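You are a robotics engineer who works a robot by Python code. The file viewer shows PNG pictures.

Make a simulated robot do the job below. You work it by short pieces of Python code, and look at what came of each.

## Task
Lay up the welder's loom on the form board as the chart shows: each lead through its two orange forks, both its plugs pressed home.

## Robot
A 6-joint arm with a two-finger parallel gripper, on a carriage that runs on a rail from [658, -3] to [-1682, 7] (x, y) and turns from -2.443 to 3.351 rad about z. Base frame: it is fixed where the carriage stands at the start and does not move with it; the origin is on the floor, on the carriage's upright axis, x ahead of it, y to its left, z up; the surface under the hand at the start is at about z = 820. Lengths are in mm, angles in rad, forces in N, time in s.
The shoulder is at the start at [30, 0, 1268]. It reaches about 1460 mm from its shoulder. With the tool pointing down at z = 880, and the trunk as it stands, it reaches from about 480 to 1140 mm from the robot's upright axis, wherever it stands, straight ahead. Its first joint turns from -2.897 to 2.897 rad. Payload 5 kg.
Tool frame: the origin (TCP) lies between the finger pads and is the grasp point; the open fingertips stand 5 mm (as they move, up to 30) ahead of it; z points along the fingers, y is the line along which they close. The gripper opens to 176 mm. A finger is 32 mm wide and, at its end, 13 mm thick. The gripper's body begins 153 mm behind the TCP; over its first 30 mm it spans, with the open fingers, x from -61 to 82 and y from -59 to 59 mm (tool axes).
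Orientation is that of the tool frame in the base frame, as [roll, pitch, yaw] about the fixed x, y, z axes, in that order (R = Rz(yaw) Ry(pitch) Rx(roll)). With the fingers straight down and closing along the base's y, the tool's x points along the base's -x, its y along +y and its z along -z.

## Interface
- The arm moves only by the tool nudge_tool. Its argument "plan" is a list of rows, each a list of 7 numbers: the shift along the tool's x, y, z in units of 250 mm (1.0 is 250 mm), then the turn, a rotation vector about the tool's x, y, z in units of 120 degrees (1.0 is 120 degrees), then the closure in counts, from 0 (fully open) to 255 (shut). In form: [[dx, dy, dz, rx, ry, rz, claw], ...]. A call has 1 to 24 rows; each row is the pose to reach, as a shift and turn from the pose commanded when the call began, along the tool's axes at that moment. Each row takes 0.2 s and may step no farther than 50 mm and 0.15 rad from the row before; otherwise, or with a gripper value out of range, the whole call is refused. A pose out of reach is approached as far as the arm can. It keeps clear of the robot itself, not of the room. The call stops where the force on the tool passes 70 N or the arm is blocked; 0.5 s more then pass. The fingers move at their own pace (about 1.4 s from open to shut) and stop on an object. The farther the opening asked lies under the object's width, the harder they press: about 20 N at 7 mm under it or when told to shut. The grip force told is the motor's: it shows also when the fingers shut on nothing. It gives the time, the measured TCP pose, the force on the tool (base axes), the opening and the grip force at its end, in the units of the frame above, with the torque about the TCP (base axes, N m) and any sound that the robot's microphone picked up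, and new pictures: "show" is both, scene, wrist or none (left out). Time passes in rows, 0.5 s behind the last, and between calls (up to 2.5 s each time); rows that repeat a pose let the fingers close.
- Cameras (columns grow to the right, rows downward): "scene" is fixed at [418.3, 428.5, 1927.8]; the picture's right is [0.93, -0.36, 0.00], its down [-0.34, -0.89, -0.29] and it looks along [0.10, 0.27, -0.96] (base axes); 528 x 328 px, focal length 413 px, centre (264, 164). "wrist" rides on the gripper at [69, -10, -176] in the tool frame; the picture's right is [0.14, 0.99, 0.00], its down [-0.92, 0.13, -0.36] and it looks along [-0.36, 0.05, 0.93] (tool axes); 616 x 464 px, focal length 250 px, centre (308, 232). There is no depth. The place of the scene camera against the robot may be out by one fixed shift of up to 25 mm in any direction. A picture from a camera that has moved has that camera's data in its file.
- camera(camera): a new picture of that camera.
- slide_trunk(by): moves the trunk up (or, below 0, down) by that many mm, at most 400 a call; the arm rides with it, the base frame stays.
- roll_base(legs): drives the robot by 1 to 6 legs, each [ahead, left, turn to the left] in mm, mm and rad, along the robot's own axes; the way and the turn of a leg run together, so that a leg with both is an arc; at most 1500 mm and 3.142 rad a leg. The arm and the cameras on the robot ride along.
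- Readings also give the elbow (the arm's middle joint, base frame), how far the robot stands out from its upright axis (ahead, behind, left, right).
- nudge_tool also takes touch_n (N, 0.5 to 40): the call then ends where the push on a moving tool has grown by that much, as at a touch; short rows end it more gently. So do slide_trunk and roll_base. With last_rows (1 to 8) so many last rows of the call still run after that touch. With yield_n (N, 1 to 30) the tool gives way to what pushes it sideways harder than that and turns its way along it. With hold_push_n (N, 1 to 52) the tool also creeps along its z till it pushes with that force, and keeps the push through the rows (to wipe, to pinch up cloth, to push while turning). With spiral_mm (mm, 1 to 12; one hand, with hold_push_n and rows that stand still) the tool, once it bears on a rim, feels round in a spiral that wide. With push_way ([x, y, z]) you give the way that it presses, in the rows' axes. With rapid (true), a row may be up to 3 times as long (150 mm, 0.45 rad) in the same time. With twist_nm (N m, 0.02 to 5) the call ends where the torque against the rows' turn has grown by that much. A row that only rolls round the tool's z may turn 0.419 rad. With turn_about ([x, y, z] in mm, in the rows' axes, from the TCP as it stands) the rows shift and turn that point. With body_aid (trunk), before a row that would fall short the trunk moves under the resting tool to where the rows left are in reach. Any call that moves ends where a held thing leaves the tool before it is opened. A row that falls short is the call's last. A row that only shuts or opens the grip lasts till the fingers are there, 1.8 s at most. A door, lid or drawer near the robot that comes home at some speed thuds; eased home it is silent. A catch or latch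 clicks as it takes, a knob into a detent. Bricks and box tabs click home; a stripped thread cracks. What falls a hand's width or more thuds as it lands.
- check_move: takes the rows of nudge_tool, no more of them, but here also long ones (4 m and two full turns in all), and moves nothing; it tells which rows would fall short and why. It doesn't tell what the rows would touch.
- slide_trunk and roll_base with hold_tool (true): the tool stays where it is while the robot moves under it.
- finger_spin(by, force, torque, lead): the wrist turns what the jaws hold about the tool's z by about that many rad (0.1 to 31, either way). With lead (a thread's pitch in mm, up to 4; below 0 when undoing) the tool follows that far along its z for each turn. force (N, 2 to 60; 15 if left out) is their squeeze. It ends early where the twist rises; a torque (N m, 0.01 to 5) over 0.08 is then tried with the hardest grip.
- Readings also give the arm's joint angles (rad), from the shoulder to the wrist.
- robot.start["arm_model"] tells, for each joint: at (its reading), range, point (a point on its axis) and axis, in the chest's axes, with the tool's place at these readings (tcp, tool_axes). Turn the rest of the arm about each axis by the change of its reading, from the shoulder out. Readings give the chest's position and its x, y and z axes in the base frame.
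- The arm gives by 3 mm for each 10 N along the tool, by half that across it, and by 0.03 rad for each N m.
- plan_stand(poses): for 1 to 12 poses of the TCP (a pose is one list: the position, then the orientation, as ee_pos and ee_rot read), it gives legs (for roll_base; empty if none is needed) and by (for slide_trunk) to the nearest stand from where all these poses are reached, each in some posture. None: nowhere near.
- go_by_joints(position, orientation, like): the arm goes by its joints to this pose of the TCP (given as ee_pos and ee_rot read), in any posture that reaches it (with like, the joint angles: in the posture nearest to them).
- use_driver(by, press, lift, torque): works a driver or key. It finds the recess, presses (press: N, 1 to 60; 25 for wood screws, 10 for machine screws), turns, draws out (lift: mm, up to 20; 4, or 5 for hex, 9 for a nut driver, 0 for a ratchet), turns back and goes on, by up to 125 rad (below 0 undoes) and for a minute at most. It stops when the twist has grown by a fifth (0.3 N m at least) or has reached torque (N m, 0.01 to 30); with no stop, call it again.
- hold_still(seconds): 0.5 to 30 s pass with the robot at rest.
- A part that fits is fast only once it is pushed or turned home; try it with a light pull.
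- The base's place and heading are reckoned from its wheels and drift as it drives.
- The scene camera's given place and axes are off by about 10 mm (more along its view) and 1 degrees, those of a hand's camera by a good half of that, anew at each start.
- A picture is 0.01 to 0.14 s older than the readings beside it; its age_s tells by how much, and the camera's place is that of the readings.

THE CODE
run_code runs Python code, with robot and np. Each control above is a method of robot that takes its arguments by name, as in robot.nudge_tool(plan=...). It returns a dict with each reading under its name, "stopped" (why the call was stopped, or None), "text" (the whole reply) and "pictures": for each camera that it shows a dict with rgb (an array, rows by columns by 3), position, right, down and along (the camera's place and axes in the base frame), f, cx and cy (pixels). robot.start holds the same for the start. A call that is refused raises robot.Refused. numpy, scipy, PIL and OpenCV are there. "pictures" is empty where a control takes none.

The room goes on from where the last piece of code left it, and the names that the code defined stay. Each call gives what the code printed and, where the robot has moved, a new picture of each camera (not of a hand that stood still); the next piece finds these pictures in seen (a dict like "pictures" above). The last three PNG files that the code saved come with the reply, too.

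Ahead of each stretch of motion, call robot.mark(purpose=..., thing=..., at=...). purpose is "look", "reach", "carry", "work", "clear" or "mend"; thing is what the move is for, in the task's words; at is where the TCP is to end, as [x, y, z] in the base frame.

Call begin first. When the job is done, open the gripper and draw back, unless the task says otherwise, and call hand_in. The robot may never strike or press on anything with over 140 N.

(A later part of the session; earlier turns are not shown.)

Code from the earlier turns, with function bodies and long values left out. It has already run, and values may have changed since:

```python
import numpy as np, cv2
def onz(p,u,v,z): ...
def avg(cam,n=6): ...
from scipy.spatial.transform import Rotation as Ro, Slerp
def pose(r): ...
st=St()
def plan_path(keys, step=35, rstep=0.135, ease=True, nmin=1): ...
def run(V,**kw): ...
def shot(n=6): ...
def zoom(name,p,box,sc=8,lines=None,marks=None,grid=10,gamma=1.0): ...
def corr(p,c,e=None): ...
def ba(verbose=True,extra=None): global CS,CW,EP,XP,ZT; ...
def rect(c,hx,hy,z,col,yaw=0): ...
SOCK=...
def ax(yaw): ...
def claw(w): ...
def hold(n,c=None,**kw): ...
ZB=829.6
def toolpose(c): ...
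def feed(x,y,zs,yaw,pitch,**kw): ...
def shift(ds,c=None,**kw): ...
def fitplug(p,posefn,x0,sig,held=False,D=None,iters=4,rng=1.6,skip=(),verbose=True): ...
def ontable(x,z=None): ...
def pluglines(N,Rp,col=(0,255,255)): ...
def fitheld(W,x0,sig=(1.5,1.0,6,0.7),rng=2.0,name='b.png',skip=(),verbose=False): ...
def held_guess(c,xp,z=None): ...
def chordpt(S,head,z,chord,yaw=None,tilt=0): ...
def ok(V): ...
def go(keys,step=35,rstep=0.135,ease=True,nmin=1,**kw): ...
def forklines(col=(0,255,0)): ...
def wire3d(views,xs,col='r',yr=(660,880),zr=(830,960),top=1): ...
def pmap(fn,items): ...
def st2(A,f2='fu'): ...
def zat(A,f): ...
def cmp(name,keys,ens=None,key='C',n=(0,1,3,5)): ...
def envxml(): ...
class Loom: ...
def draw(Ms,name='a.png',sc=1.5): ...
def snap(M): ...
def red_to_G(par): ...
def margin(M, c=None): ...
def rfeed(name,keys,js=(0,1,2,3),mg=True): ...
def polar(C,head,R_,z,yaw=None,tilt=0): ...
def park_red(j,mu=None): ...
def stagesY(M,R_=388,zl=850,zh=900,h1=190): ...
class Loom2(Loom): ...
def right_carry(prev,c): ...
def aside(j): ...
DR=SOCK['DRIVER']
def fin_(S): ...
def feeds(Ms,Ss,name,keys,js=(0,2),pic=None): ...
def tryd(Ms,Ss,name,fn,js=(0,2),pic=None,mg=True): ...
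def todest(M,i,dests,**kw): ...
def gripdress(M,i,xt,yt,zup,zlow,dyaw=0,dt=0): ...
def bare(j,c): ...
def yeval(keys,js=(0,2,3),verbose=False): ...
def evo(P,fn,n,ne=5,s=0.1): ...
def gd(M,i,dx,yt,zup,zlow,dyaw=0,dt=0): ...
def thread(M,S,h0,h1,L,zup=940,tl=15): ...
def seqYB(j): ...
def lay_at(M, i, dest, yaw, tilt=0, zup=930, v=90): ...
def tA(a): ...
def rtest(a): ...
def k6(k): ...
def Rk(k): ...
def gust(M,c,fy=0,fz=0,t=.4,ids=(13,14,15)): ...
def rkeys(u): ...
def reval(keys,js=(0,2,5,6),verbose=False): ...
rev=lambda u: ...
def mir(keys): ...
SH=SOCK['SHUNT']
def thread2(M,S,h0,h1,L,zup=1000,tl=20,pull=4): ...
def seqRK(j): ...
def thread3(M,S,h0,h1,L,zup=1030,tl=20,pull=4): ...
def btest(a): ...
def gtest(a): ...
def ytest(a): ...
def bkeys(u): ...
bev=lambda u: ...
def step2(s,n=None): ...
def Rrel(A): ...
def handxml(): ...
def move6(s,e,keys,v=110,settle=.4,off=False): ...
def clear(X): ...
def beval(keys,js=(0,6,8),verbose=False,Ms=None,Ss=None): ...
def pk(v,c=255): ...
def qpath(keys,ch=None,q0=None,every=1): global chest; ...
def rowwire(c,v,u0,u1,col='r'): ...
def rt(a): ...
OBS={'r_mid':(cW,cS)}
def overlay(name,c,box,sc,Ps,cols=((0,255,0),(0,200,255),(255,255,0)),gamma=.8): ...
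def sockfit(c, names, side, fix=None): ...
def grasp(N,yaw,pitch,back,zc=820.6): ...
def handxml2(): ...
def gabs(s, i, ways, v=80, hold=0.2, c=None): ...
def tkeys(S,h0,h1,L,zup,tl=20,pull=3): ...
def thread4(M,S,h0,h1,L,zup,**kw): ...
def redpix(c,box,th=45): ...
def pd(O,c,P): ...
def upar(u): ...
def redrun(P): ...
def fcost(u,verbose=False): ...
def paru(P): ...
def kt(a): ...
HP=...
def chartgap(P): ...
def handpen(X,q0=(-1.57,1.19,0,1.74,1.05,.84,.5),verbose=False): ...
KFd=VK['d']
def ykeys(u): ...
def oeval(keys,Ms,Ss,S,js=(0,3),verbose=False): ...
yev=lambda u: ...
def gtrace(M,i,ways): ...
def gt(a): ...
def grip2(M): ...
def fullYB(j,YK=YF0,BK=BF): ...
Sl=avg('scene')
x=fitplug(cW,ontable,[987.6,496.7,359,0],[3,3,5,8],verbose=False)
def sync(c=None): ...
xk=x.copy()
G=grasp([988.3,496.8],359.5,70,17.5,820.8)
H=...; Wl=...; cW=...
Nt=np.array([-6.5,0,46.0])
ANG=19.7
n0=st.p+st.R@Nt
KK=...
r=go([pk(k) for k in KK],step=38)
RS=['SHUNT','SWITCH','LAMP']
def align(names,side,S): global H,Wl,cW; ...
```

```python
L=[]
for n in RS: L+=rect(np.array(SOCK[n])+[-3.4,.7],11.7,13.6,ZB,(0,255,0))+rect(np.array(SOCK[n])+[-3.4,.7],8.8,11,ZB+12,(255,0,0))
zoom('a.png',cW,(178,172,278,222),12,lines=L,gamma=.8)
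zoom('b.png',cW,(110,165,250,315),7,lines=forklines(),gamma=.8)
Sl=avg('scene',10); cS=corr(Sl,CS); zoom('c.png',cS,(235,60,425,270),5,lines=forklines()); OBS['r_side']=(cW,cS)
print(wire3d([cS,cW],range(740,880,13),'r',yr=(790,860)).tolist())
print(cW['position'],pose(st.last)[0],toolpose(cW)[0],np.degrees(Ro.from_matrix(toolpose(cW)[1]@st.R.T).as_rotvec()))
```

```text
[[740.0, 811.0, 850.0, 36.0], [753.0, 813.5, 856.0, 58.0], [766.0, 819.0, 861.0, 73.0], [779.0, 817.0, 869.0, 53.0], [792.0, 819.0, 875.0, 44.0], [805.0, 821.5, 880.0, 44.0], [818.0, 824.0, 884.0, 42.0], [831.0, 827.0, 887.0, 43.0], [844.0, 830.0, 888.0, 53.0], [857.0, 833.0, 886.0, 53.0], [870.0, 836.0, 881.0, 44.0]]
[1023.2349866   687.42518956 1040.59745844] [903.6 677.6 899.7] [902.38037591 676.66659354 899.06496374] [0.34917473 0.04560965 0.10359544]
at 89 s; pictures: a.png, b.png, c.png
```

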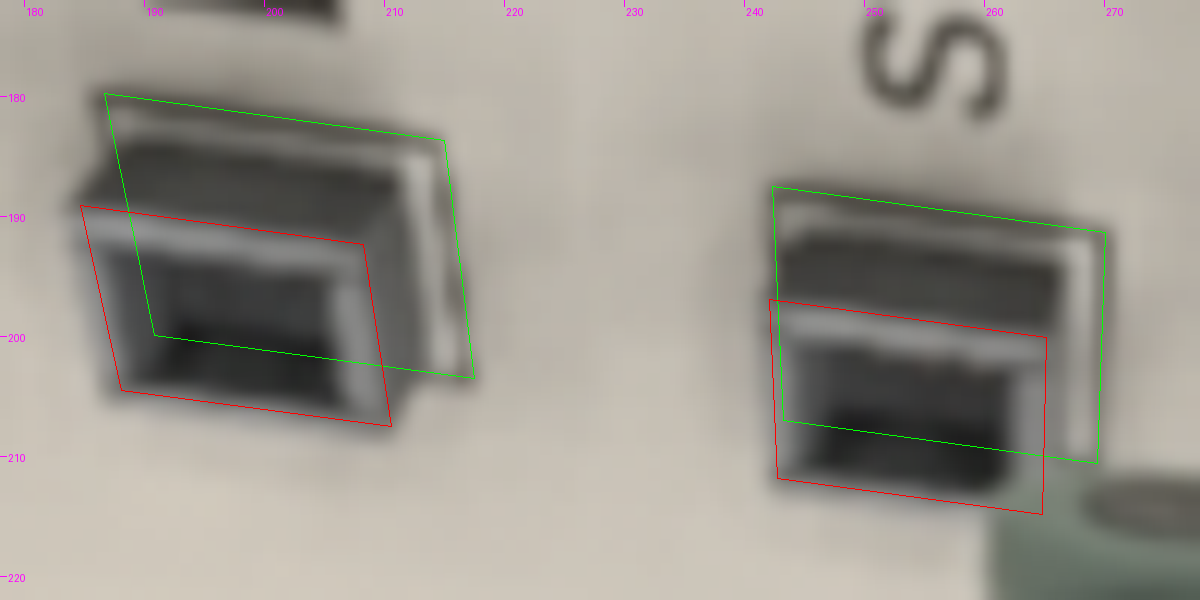

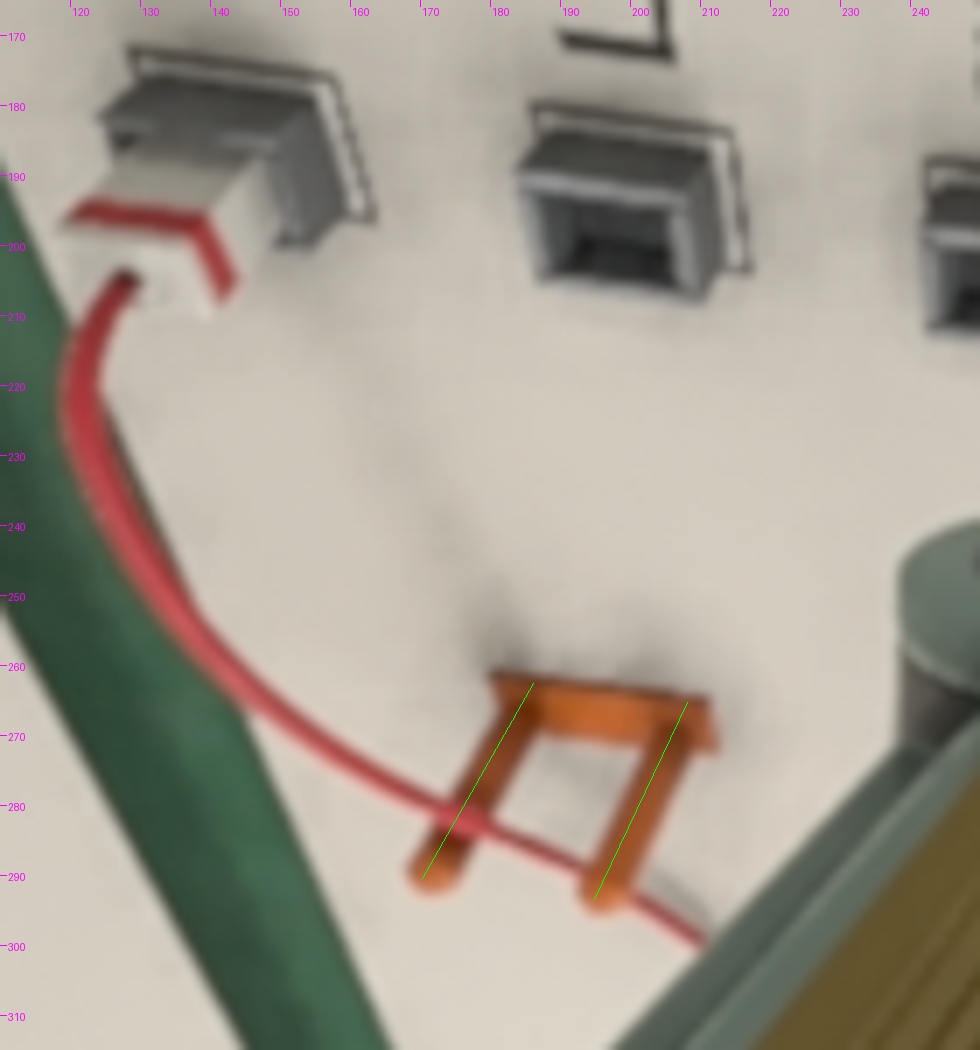

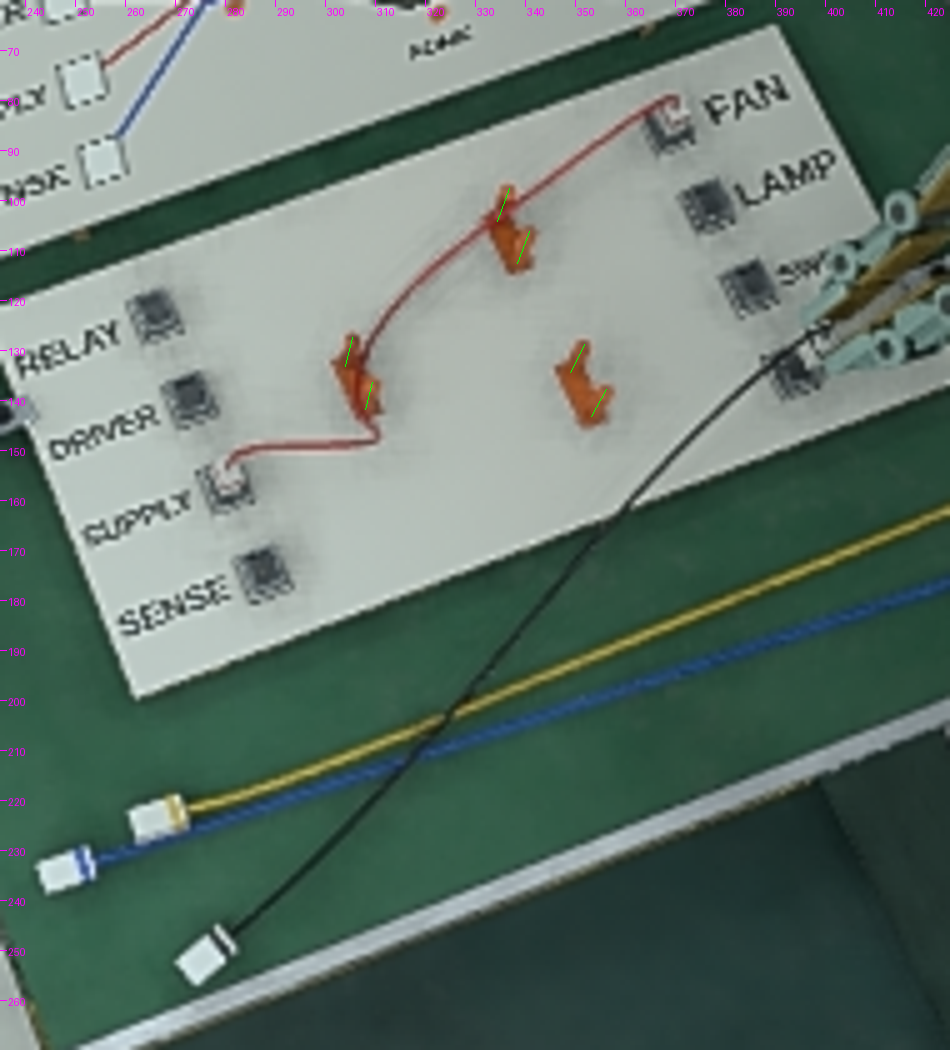

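```python
print([sockfit(cW,[n],1,fix=(11.7,13.6))[0][:2] for n in RS+['FAN']])
def insert(d,yaw,z0=None):
    # d: socket minus nose (x,y); slide over while coming down, then enter gently and press home
    c=st.p+st.R@Nt; p,R=toolpose(cW); dz=c[2]-(p+R@Nt)[2]; x,y=c[:2]+d
    zs=[z+dz for z in (848,844,841,838,835)]
    r=feed(x,y,zs,yaw,-ANG,touch_n=9); return r,x,y,dz
robot.mark(purpose='work',thing="black lead, press its right plug home in SHUNT",at=pk([*SH,831,360,90])[0].round().tolist())
r,x_,y_,dz=insert(np.array([-2.3,1.0]),360)
```

```text
[array([-3.33,  0.22]), array([-3.42,  0.23]), array([-3.65,  1.12]), array([-3.67,  1.31])]
t 90.9 pos [898.7, 675.8, 879.2] F [0.3, 0.2, -0.1] T [0.04, -0.02, -0.02] w 16.2 gf 19.1 stop stopped in row 5: the force on the tool changed by as much as was asked; the commanded pose now lies on the row's line, as far along as the tool got
   > joints allow a turn about the tool's z of: [5.585, -0.349]
   > stopped in row 5: the force on the tool changed by as much as was asked; the commanded pose now lies on the row's line, as far along as the tool got
   err [0. 0. 0.] [0. 0. 0.] q [-1.072, 1.073, 0.0, 1.765, 0.604, 0.553, -2.635]
   nose [877.1 676.1 838.1]
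at 91 s; pictures: scene, wrist
```

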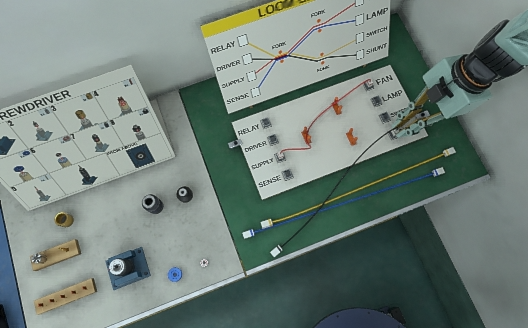

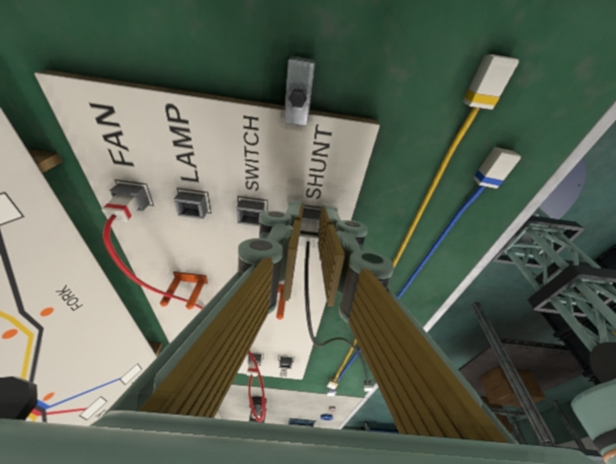

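```python
d=align(RS,1,SH); zoom('b.png',cW,(285,195,340,255),12,gamma=.6)
```

```text
held [-8.9 48.5 16.1 -0. ]
nose [877.8 677.9 836.7] cmd [877.1 676.1 838.1] sock (array([-2.72,  0.52, 11.31, 12.81]), np.float64(-10.7)) socket-nose [ 1.1 -0. ]
at 91 s; pictures: a.png, b.png
```

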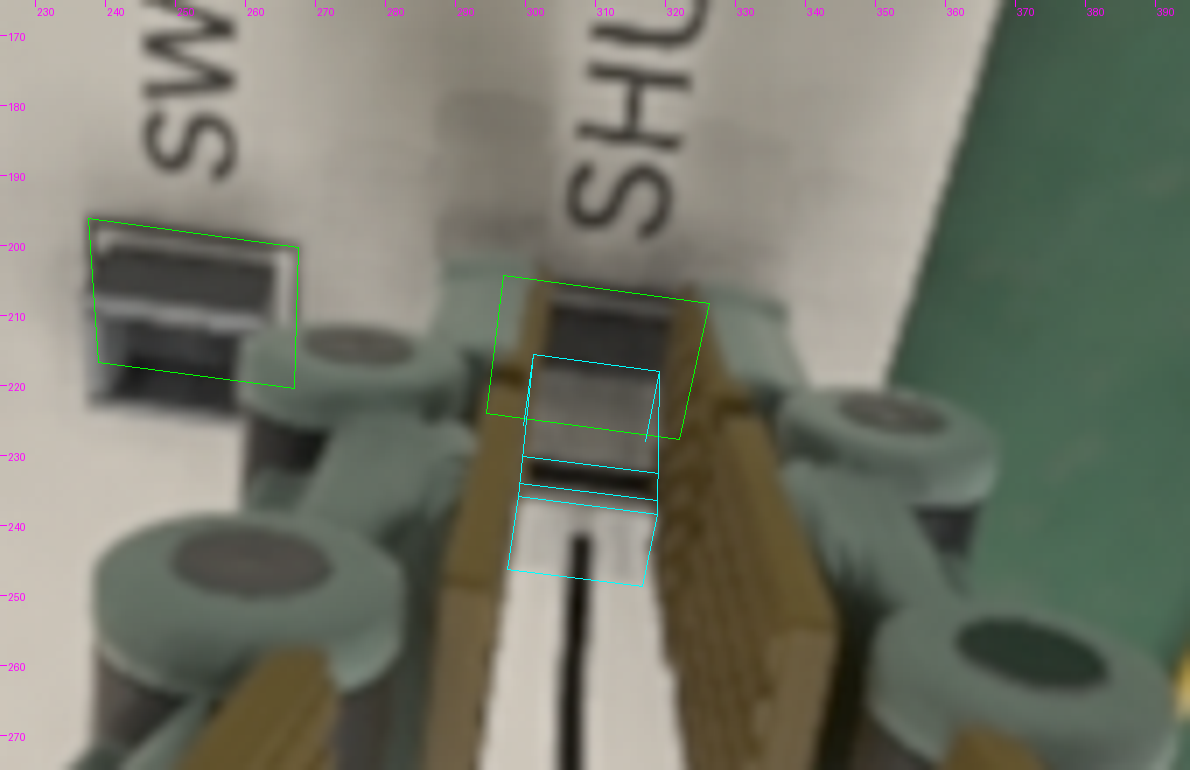

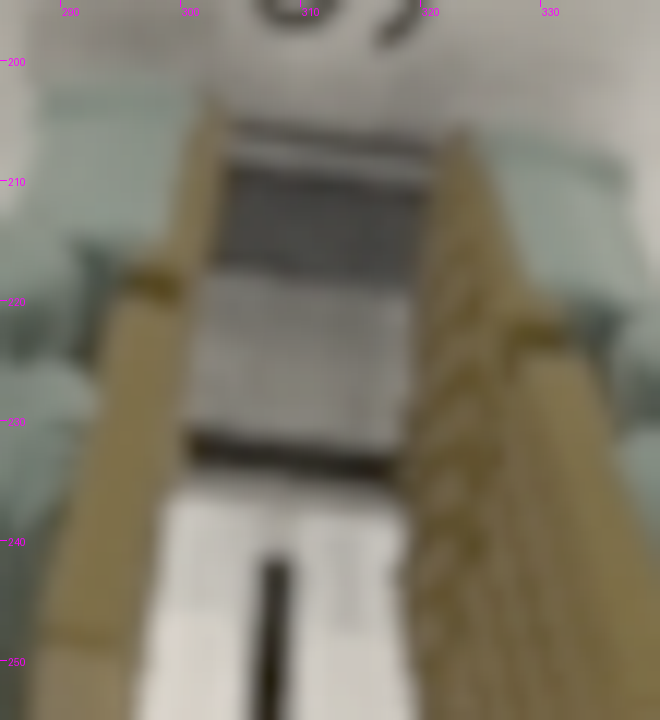

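```python
def press_pull():
    r=shift([[0,0,-z] for z in (3,6,9,11,13,15)],touch_n=22); sn='snap' in r['text']
    if sn:
        f=r['force'][2]; up=(max(f,0)+5.5)*.31; r=shift([[0,0,up/2],[0,0,up],[0,0,up]])
    return sn,r
sn,r=press_pull(); Wl=shot(); cW=corr(Wl,CW); zoom('b.png',cW,(285,195,340,255),12,gamma=.6)
```

```text
t 92.8 pos [898.9, 677.7, 873.7] F [-1.4, 0.9, 1.6] T [0.06, 0.11, 0.0] w 16.2 gf 19.7 stop stopped in row 6: the force on the tool changed by as much as was asked; the commanded pose now lies on the row's line, as far along as the tool got
   > joints allow a turn about the tool's z of: [5.585, -0.349]
   > heard: snap
   > stopped in row 6: the force on the tool changed by as much as was asked; the commanded pose now lies on the row's line, as far along as the tool got
   err [0. 0. 0.] [0. 0. 0.] q [-1.068, 1.082, 0.0, 1.758, 0.606, 0.559, -2.641]
   nose [877.  677.9 832.7]
t 93.4 pos [898.6, 677.6, 873.9] F [1.0, 3.1, -6.0] T [0.1, -0.12, -0.06] w 16.2 gf 20.0 stop None
   > joints allow a turn about the tool's z of: [5.585, -0.349]
   err [-0.3 -0.1 -2. ] [ 0.11 -0.57 -0.27] q [-1.072, 1.079, 0.0, 1.765, 0.606, 0.546, -2.637]
   nose [877.1 678.  832.7]
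at 93 s; pictures: scene, wrist, b.png
```

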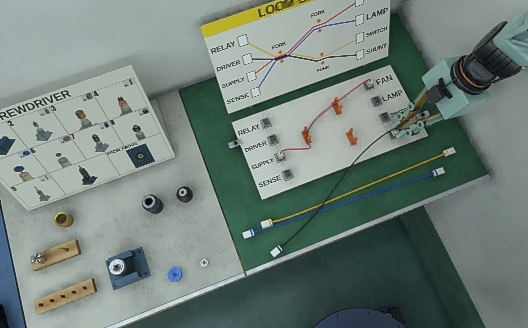

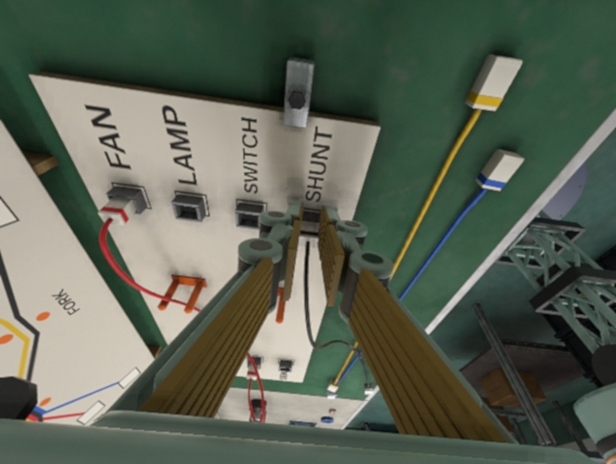

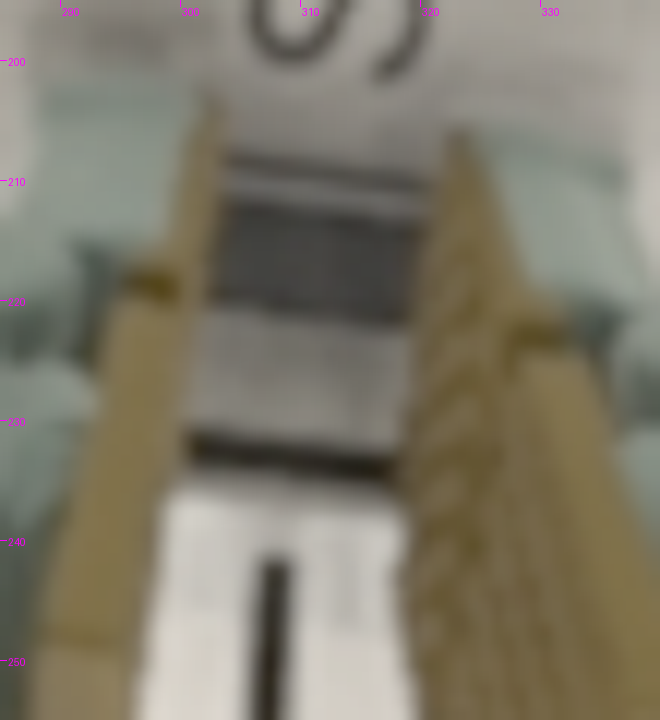

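```python
Sl=avg('scene',10); cS=corr(Sl,CS)
a=onz(cS,271.6,254.3,ZB-6); b=onz(cS,280.5,247.5,ZB-6); print(a,b,np.degrees(np.arctan2(*(a-b)[[1,0]])))
xs=fitplug(cS,ontable,[a[0],a[1],198,0],[3,3,5,3],verbose=False); print(xs)
zoom('a.png',cS,(240,205,300,265),12,lines=pluglines(*ontable(xs)))
G=grasp(xs,xs[2],63.5,19.5,820.8); print(G)
p0=st.p-[0,0,2.0]; zt=st.R[:,2]; y_=xs[2]
KEYS=[(p0-35*zt,360,-ANG,claw(27)),(p0-75*zt+[0,0,8],355,-16,claw(27)),([850,630,1000],315,5,claw(27)),([660,560,990],250,35,claw(27)),(G+25*ax(y_-180)+[0,0,75],y_+3,58,claw(27)),(G+8*ax(y_-180)+[0,0,34],y_,63.5,claw(27))]
qpath(KEYS+[(G,y_,63.5,claw(27))],every=3); print(ok(plan_path(KEYS+[(G,y_,63.5,claw(27))],45)))
```

```text
[442.10325373 495.45398593 823.6       ] [470.23103657 503.17832696 823.6       ] -164.6442020036419
[442.22456404 492.83794071 200.31086483  -3.09100417]
[478.9955453  506.44786714 848.50488418]
[[ 905.    678.    892.    360.    -20.      0.     -1.06    1.06    1.76    0.58    0.58   -2.61    0.  ]
 [ 918.    673.    971.    348.    -12.      0.     -1.09    0.91    1.87    0.46    0.46   -2.27    0.  ]
 [ 879.    646.    995.    328.     -1.      0.     -1.21    0.83    2.01    0.07    0.3    -1.44    0.  ]
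 [ 831.    621.   1000.    307.      9.      0.     -1.33    0.82    2.03   -0.31    0.4    -0.6     0.  ]
 [ 774.    598.    998.    286.     18.      0.     -1.42    0.86    1.97   -0.24    0.62   -0.23    0.  ]
 [ 710.    576.    994.    266.     28.      0.     -1.46    0.91    1.9    -0.03    0.82   -0.02    0.  ]
 [ 644.    555.    988.    245.     37.      0.     -1.45    0.97    1.87    0.23    0.95    0.11    0.  ]
 [ 577.    536.    970.    224.     46.      0.     -1.42    1.03    1.92    0.55    0.96    0.14    0.  ]
 [ 507.    517.    928.    204.     57.      0.     -1.38    1.15    2.01    0.96    0.98   -0.02    0.  ]
 [ 479.    506.    849.    200.     64.      0.     -1.38    1.33    1.94    1.08    1.04   -0.13    0.  ]]
True
at 93 s; pictures: scene, wrist, a.png
```

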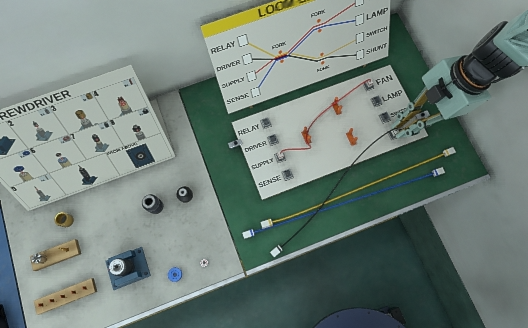

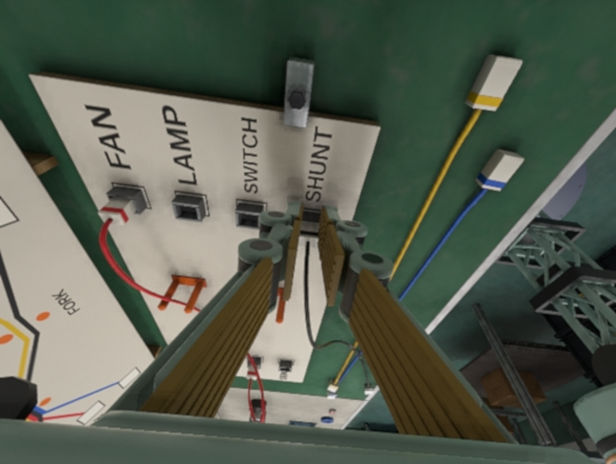

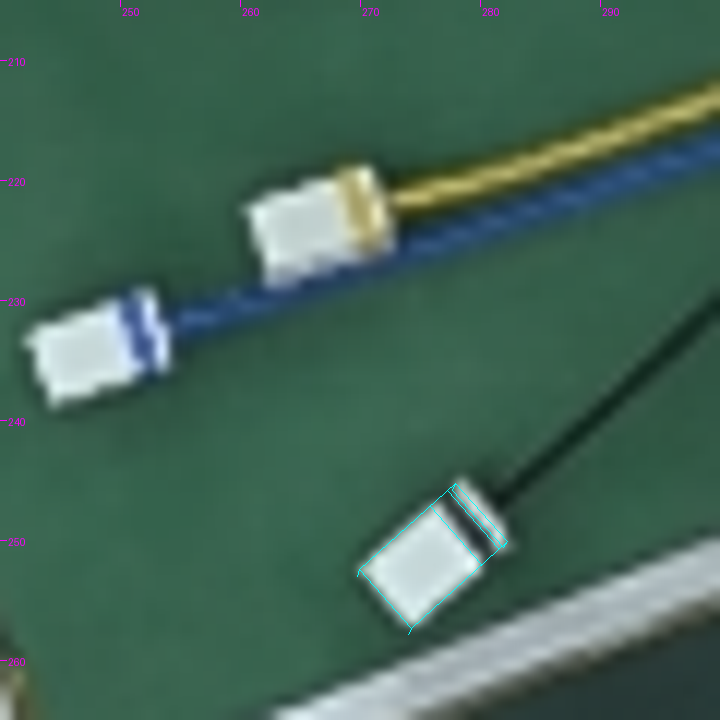

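```python
def release(p0,w=27):
    return run(np.array([np.r_[p0,st.yaw,st.pitch,claw(w),st.roll]]*2))
robot.mark(purpose='clear',thing="black lead's right plug",at=KEYS[1][0].round().tolist())
r=release(p0); sync()
robot.mark(purpose='reach',thing="black lead's left plug",at=G.round().tolist())
r=go(KEYS,step=45)
Wl=shot(); cW=corr(Wl,CW); sync(cW)
x=fitplug(cW,ontable,[xs[0],xs[1],xs[2],0],[3,3,5,8],verbose=False); print(x)
zoom('a.png',cW,(260,190,370,300),7,lines=pluglines(*ontable(x)))
```

```text
t 94.3 pos [899.9, 676.2, 873.6] F [0.2, -0.5, -0.4] T [0.0, -0.02, 0.01] w 27.2 gf 0.1 stop None
   > joints allow a turn about the tool's z of: [5.585, -0.349]
   err [ 1.  -1.5 -0.3] [ 0.06 -0.69  0.38] q [-1.073, 1.08, 0.0, 1.763, 0.6, 0.546, -2.639]
sync [ 1.  -1.5 -0.3] [ 0.06 -0.69  0.38]
t 97.5 pos [761.0, 596.9, 997.9] F [-0.2, 0.9, 0.1] T [-0.04, -0.03, 0.0] w 27.2 gf 0.0 stop None
   > joints allow a turn about the tool's z of: [3.142, -2.793]
t 100.6 pos [483.8, 510.1, 884.5] F [0.3, 1.2, 0.3] T [0.01, 0.03, 0.0] w 27.2 gf 0.1 stop None
   > joints allow a turn about the tool's z of: [2.967, -2.793]
   err [-2.7  0.9  2. ] [-0.29  0.24 -0.01] q [-1.37, 1.278, 0.0, 1.969, 1.052, 1.063, -0.096]
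sync [-2.2  1.7  1.9] [-0.23  0.25 -0.08]
[441.19792561 491.97553199 199.76954614   0.04960623]
at 101 s; pictures: scene, wrist, a.png
```

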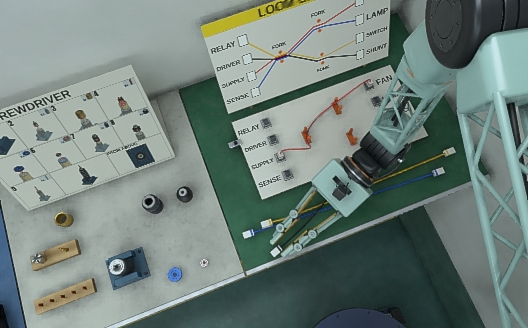

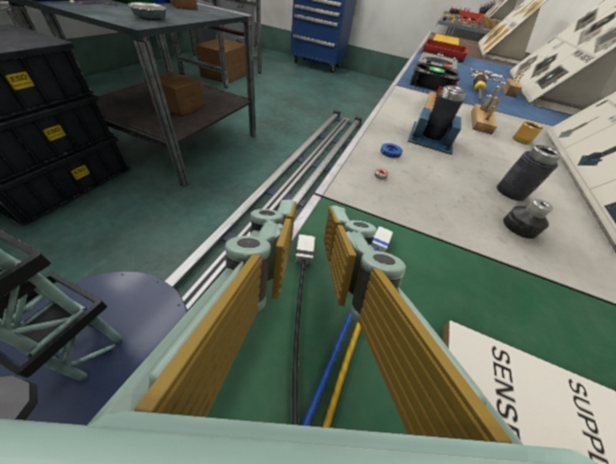

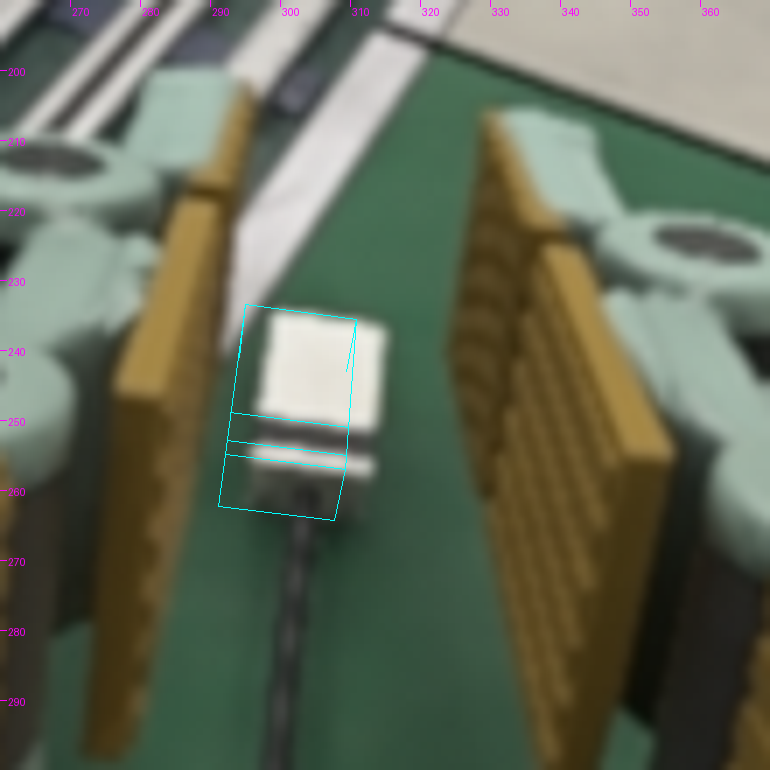

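```python
def resync(r):
    st.p=pose(r)[0]
def sync(c=None,k=.5):
    p,R=pose(st.last)
    if c is not None:
        p2,R2=toolpose(c); p=(p+p2)/2; R=Ro.from_matrix([R,R2]).mean().as_matrix()
    e=Ro.from_matrix(R@st.R.T).as_rotvec(); print('sync',(p-st.p).round(1),np.degrees(e).round(2)); R=Ro.from_rotvec(k*e).as_matrix()@st.R
    st.p=p; st.R=R; y,pt,ro=Ro.from_matrix(R@np.diag([1.,-1,-1])).as_euler('ZYX',degrees=True); y+=360*round((st.yaw-y)/360); st.yaw,st.pitch,st.roll=y,-pt,ro
x0=x+np.r_[3.6*ax(110)[:2]+1*ax(20)[:2],0,0]; x=fitplug(cW,ontable,x0,[3,3,5,8],verbose=False); print(x, st.p-toolpose(cW)[0])
zoom('a.png',cW,(280,220,330,280),10,lines=pluglines(*ontable(x)))
```

```text
[439.82650092 495.74329644 199.78729138  -0.25244179] [-0.51955728 -0.86197656  0.1383113 ]
at 101 s; pictures: a.png
```

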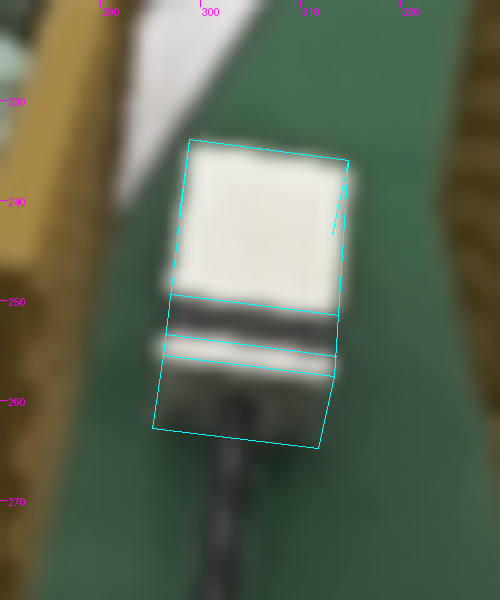

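```python
def pick(x,pitch,back,zc=820.8,w=27):
    global Wl,cW,H,Nt,ANG
    o=st.p-toolpose(cW)[0]; y=x[2]; G=grasp(x[:2]+o[:2],y,pitch,back,zc)
    r=go([(G-ax(y)+[0,0,10],y,pitch,claw(w)),(G,y,pitch,claw(w))],step=14)
    if abs(r['force'][2])<4:
        r=hold(3,255); Wl=shot(); cW=corr(Wl,CW); g=held_guess(cW,x); print(np.round(g,1)); H=fitheld(Wl,g); Nt=np.array([(g[0]+H[0])/2,0,(g[1]+H[1])/2]); ANG=(g[2]+H[2])/2; print(Nt,ANG)
    return r
r=pick(x,63.5,19.8)
```

```text
t 101.7 pos [479.0, 507.9, 846.9] F [0.3, -0.1, -0.4] T [0.0, 0.04, 0.01] w 27.2 gf 0.1 stop None
   > joints allow a turn about the tool's z of: [3.142, -2.793]
   err [ 2.5 -0.4 -1.6] [ 0.2   0.18 -0.02] q [-1.377, 1.332, 0.0, 1.946, 1.089, 1.044, -0.14]
t 102.9 pos [479.2, 507.8, 847.1] F [-0.3, -0.1, 0.2] T [-0.01, 0.0, -0.01] w 15.9 gf 20.0 stop None
   > mean force: [-0.02, 0.03, 0.13]
   > joints allow a turn about the tool's z of: [3.142, -2.793]
   err [ 2.7 -0.5 -1.4] [ 0.06 -0.3  -0.25] q [-1.379, 1.328, 0.0, 1.948, 1.091, 1.037, -0.133]
[-4.1 47.8 27.2  0. ]
held [-3.8 48.1 26.5 -0. ]
[-3.99628352  0.         47.96007337] 26.804759346003486
at 103 s; pictures: scene, wrist, b.png
```

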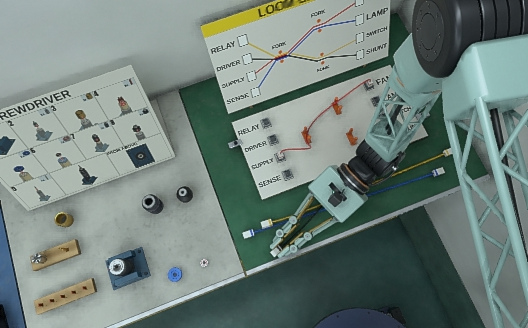

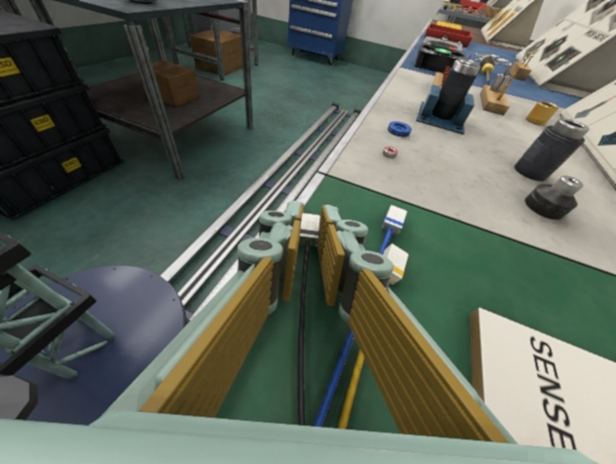

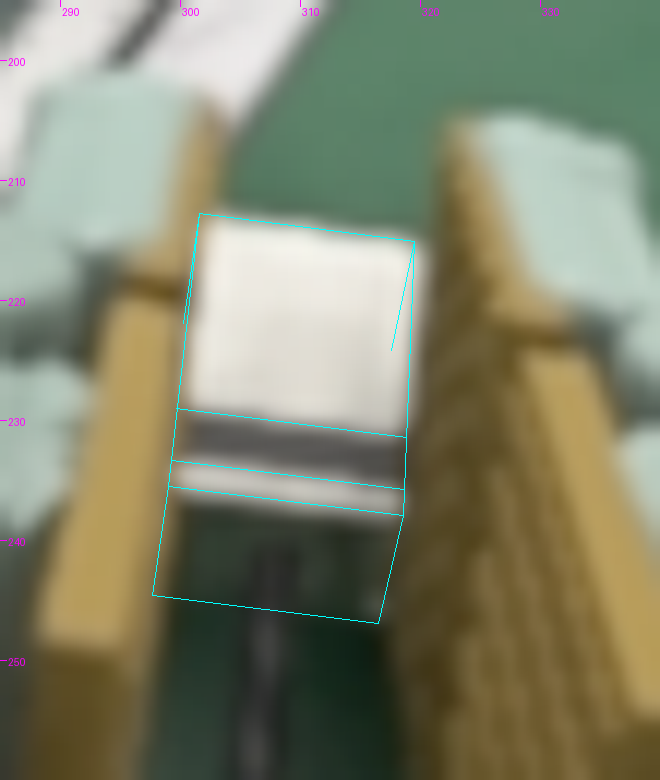

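```python
st.p=st.p+[1.0,0,-.7]; n0=st.p+st.R@Nt; h1=161.7
A=[[n0[0]+3,n0[1]+1,850,199.8,4],chordpt(SH,200,925,464,198,20),chordpt(SH,191,1000,474,190,32),chordpt(SH,176,1022,477,176,42),chordpt(SH,164,995,478,164,52),chordpt(SH,h1,945,477,h1,58),chordpt(SH,h1,912,476,h1,60)]
B=[chordpt(SH,h1,862,479,h1,36),chordpt(SH,h1,839,488,h1,20)]
qpath([pk(k) for k in A+B+KFd+fin_(DR)],every=3)
HPts=[chartgap(pk(k)[0]+HP@(Rk(k)@Rrel(ANG)).T) for k in A+B+KFd]; print(np.round(HPts), np.round(B[-1]))
print(ok(plan_path([pk(k) for k in A+B])))
```

```text
[[ 479.    508.    865.    200.     61.     -0.     -1.39    1.28    1.99    1.1     1.01   -0.13    0.  ]
 [ 451.    525.    962.    198.     42.      0.     -1.53    0.98    2.2     1.25    0.72   -0.05    0.  ]
 [ 434.    597.   1030.    189.     30.      0.     -1.63    0.81    2.16    1.19    0.57    0.32    0.  ]
 [ 427.    698.   1049.    177.     22.      0.     -1.7     0.79    2.      0.95    0.47    0.85    0.  ]
 [ 430.    798.   1027.    165.     13.      0.     -1.75    0.87    1.77    0.47    0.45    1.58    0.  ]
 [ 418.    831.    935.    162.      3.      0.     -1.82    1.03    1.6     0.1     0.49    2.04    0.  ]
 [ 423.    829.    893.    162.     25.      0.     -1.68    1.08    1.73    1.24    0.42    0.81    0.  ]
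 [ 424.    828.    870.    162.     38.      0.     -1.6     1.16    1.75    1.58    0.63    0.39    0.  ]
 [ 435.    818.    881.    167.     16.      0.     -1.72    1.08    1.69    0.78    0.37    1.2     0.  ]
 [ 464.    784.    892.    183.      2.      0.     -1.78    1.04    1.71    0.09    0.38    1.64    0.  ]
 [ 505.    758.    898.    205.     -4.      0.     -1.78    1.01    1.81   -0.23    0.31    1.55    0.  ]
 [ 549.    768.    900.    215.    -13.      0.     -1.78    1.01    1.86   -0.84    0.27    1.97    0.  ]
 [ 544.    783.    899.    194.    -22.      0.     -1.85    1.06    1.75   -0.87    0.51    2.4     0.  ]
 [ 536.    786.    872.    180.    -27.      0.     -1.89    1.14    1.62   -0.75    0.68    2.54    0.  ]]
[265. 327. 324. 238. 140.  92.  72.  50.  45.  62. 109. 113.  96.] [394. 839. 829. 162.  20.]
True
at 103 s; pictures: scene, wrist
```

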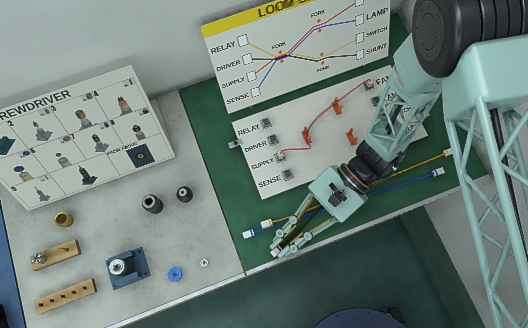

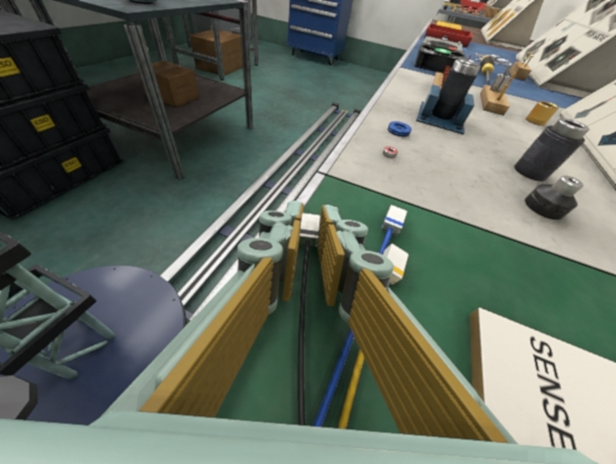

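```python
robot.mark(purpose='carry',thing='black lead, through its two orange forks',at=pk(B[-1])[0].round().tolist())
r=go([pk(k) for k in A],step=36)
Wl=shot(); cW=corr(Wl,CW); Sl=avg('scene',10); cS=corr(Sl,CS)
zoom('a.png',cW,(240,300,350,430),8,lines=forklines()); zoom('b.png',cS,(255,70,405,180),7)
```

```text
t 106.6 pos [418.1, 830.6, 935.9] F [0.4, -0.6, -0.9] T [0.06, -0.01, 0.01] w 15.9 gf 19.7 stop None
   > joints allow a turn about the tool's z of: [0.873, -5.061]
   err [ 0.2 -0.   0. ] [ 0.43  0.11 -0.21] q [-1.817, 1.023, 0.0, 1.606, 0.101, 0.476, 2.039]
at 107 s; pictures: scene, wrist, a.png, b.png
```

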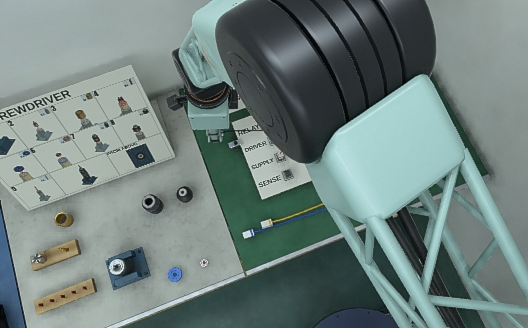

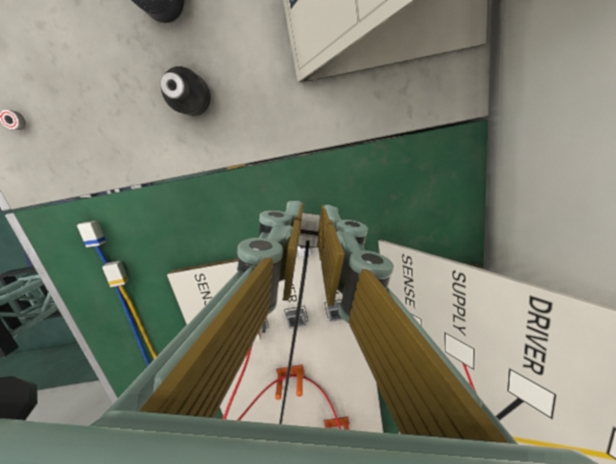

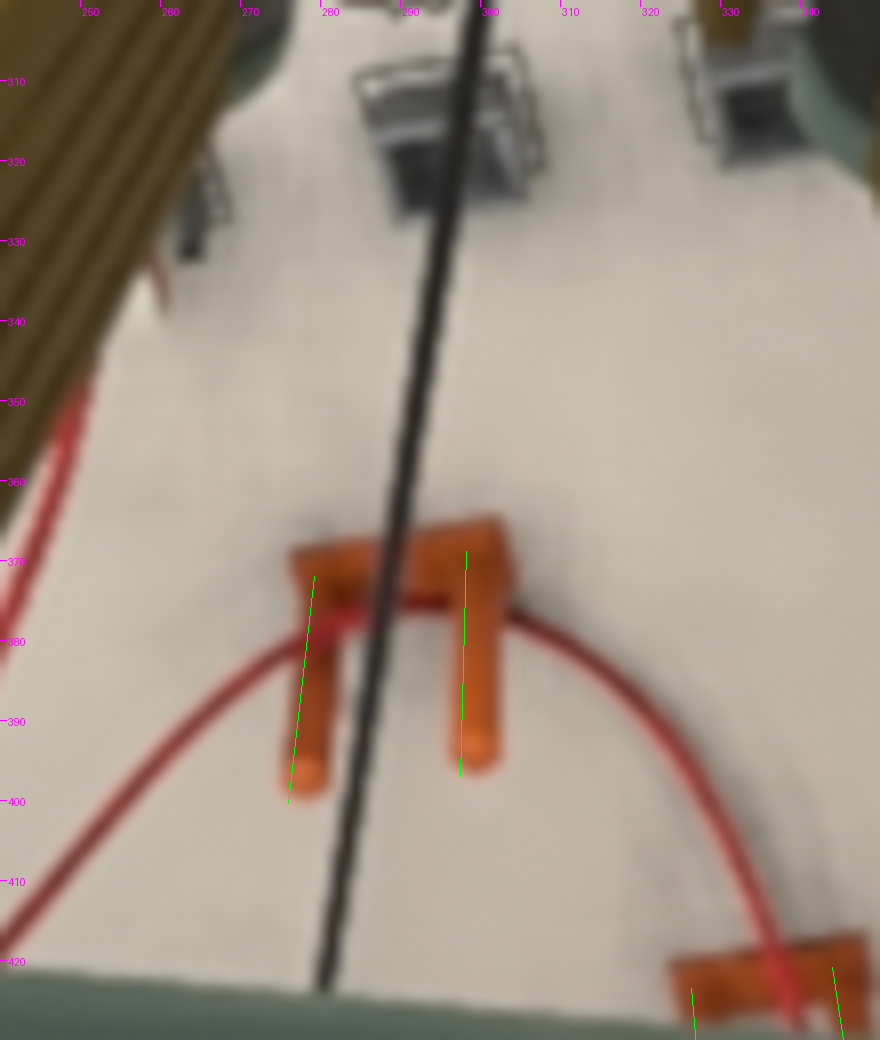

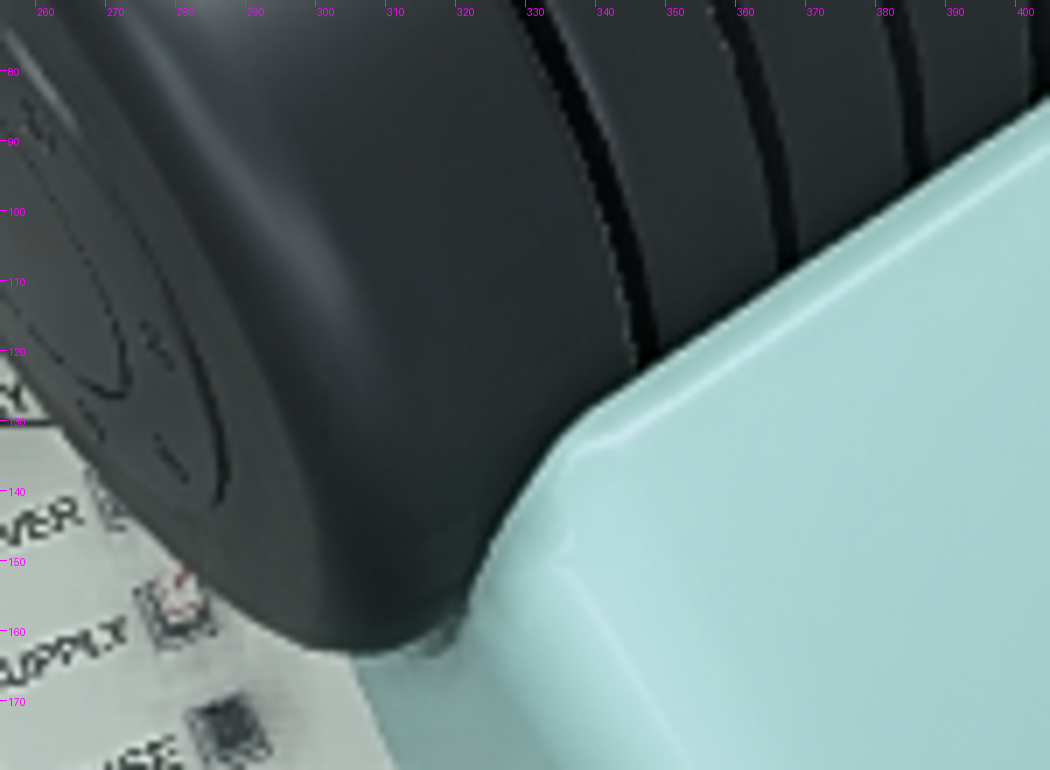

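```python
r=go([pk(k) for k in B],step=25)
Wl=shot(); cW=corr(Wl,CW); Sl=avg('scene',10); cS=corr(Sl,CS)
zoom('b.png',cS,(255,70,405,180),7,lines=forklines()); print(fitheld(Wl,[Nt[0],Nt[2],ANG,0],name=None))
```

```text
t 108.6 pos [424.8, 829.8, 868.9] F [1.9, -1.1, -0.1] T [-0.01, -0.02, 0.01] w 15.9 gf 19.4 stop None
   > joints allow a turn about the tool's z of: [2.618, -3.316]
   err [2.7 0.5 1.8] [ 0.22 -0.07  0.11] q [-1.573, 1.183, 0.0, 1.751, 1.662, 0.71, 0.297]
held [-3.8 48.  26.5 -0. ]
[-3.79085643 48.03278946 26.47623995 -0.000002  ]
at 109 s; pictures: scene, wrist, b.png
```

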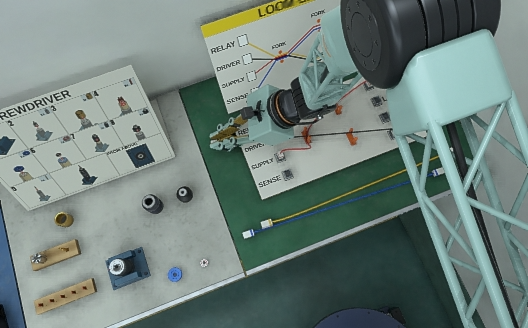

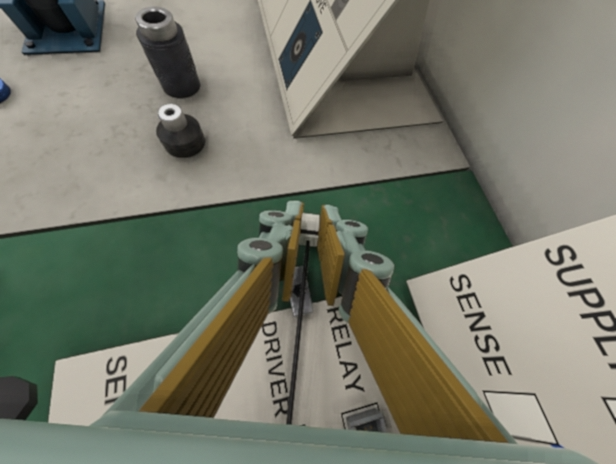

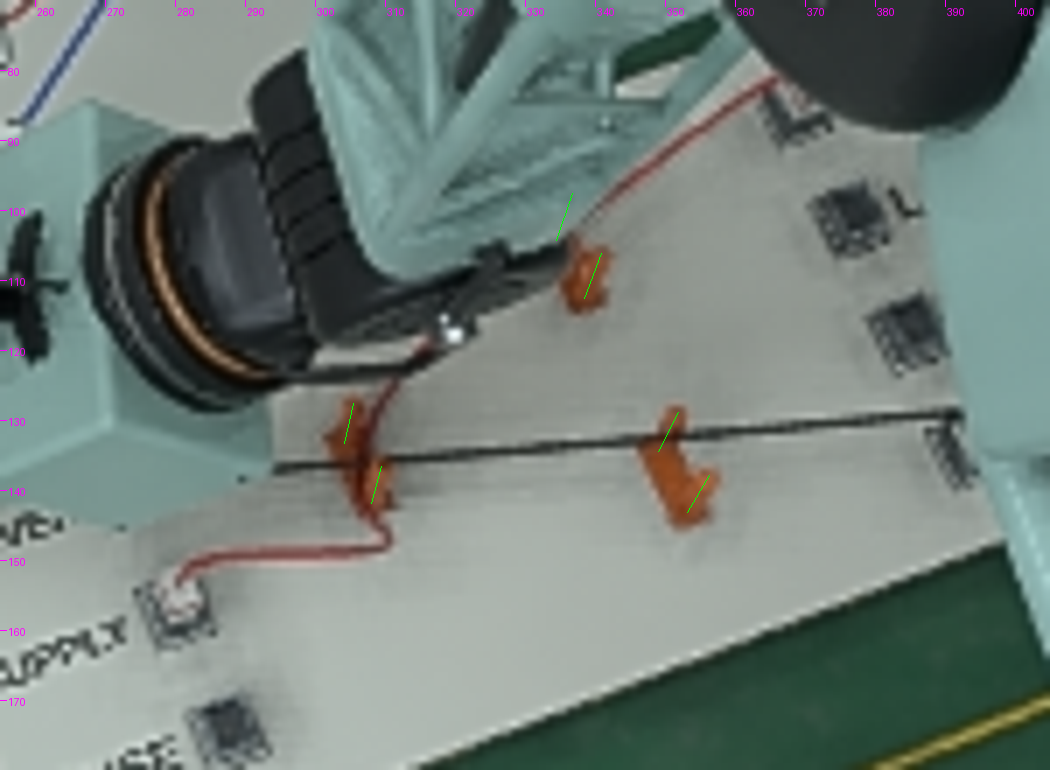

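```python
c1=OBS['r_mid'][0]; zoom('a.png',c1,(365,128,402,188),12)
for z in (832,838,844): print(z,[onz(c1,u,v,z).round()[:2].tolist() for u,v in ((373,138),(392,137),(373,181),(392,181),(384,161))])
print([onz(OBS['r_side'][1],u,v,838).round()[:2].tolist() for u,v in ((229,144),(231,149),(241,140),(243,145),(236,143))])
VK2={'p':[[425,790,837,176,50,0],[495,760,849,200,66,0],[553,767,853,220,73,0],[563,784,855,210,79,0]],
     'q':[[425,790,837,176,54,0],[495,758,849,202,69,0],[553,767,853,222,76,0],[562,784,854,205,83,0]],
     'r':[[425,790,837,178,50,0],[490,752,849,205,66,0],[550,766,853,230,74,0],[562,784,854,215,81,0]]}
for n,k in VK2.items(): print(n,*pmap(kt,[(k,j) for j in (0,1,2,3,5)]))
```

```text
832 [[440.0, 808.0], [442.0, 824.0], [478.0, 805.0], [481.0, 823.0], [461.0, 816.0]]
838 [[440.0, 806.0], [442.0, 822.0], [476.0, 804.0], [479.0, 821.0], [460.0, 815.0]]
844 [[440.0, 805.0], [441.0, 820.0], [475.0, 803.0], [478.0, 819.0], [459.0, 813.0]]
[[442.0, 818.0], [442.0, 802.0], [477.0, 816.0], [477.0, 800.0], [461.0, 813.0]]
p 863/842(851)y814 875/842(853)y818 863/842(853)y814 859/843(851)y808 920/864(866)y810!
q 862/842(851)y814 872/842(853)y817 863/842(853)y814 858/843(851)y808 920/920(920)y839!
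r 863/842(851)y814 875/842(853)y819 865/842(853)y815 859/843(851)y808 920/865(866)y812!
at 109 s; pictures: a.png
```

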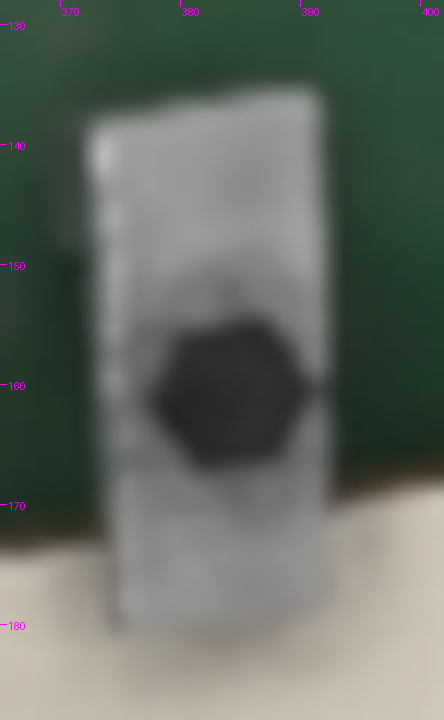

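```python
KFk=[[425,790,837,176,52,0],[495,759,849,201,67,0],[553,767,853,221,74,0],[562.5,785,855,208,81,0]]
robot.mark(purpose='carry',thing="black lead's left plug to the DRIVER socket",at=pk([*DR,850,180,90])[0].round().tolist())
r=go([pk(k) for k in KFk+[[562.0,787,851,180,90]]],step=25)
d=align(['SENSE','DRIVER','RELAY'],-1,DR); zoom('b.png',cW,(230,200,400,370),6,gamma=.8)
```

```text
t 112.9 pos [540.2, 786.2, 892.8] F [0.0, 1.0, 0.4] T [0.02, -0.05, 0.0] w 15.9 gf 19.9 stop None
   > joints allow a turn about the tool's z of: [0.349, -5.411]
   err [ 3.4 -0.8  0.8] [-0.08  0.05 -0.01] q [-1.883, 1.112, 0.0, 1.63, -0.74, 0.695, 2.519]
held [-4.  49.5 26.9  0. ]
nose [564.3 787.  850. ] cmd [562. 787. 851.] sock (array([ 1.18,  0.86, 11.04, 13.25]), np.float64(-13.9)) socket-nose [-1.7 -0.4]
at 113 s; pictures: scene, wrist, a.png, b.png
```

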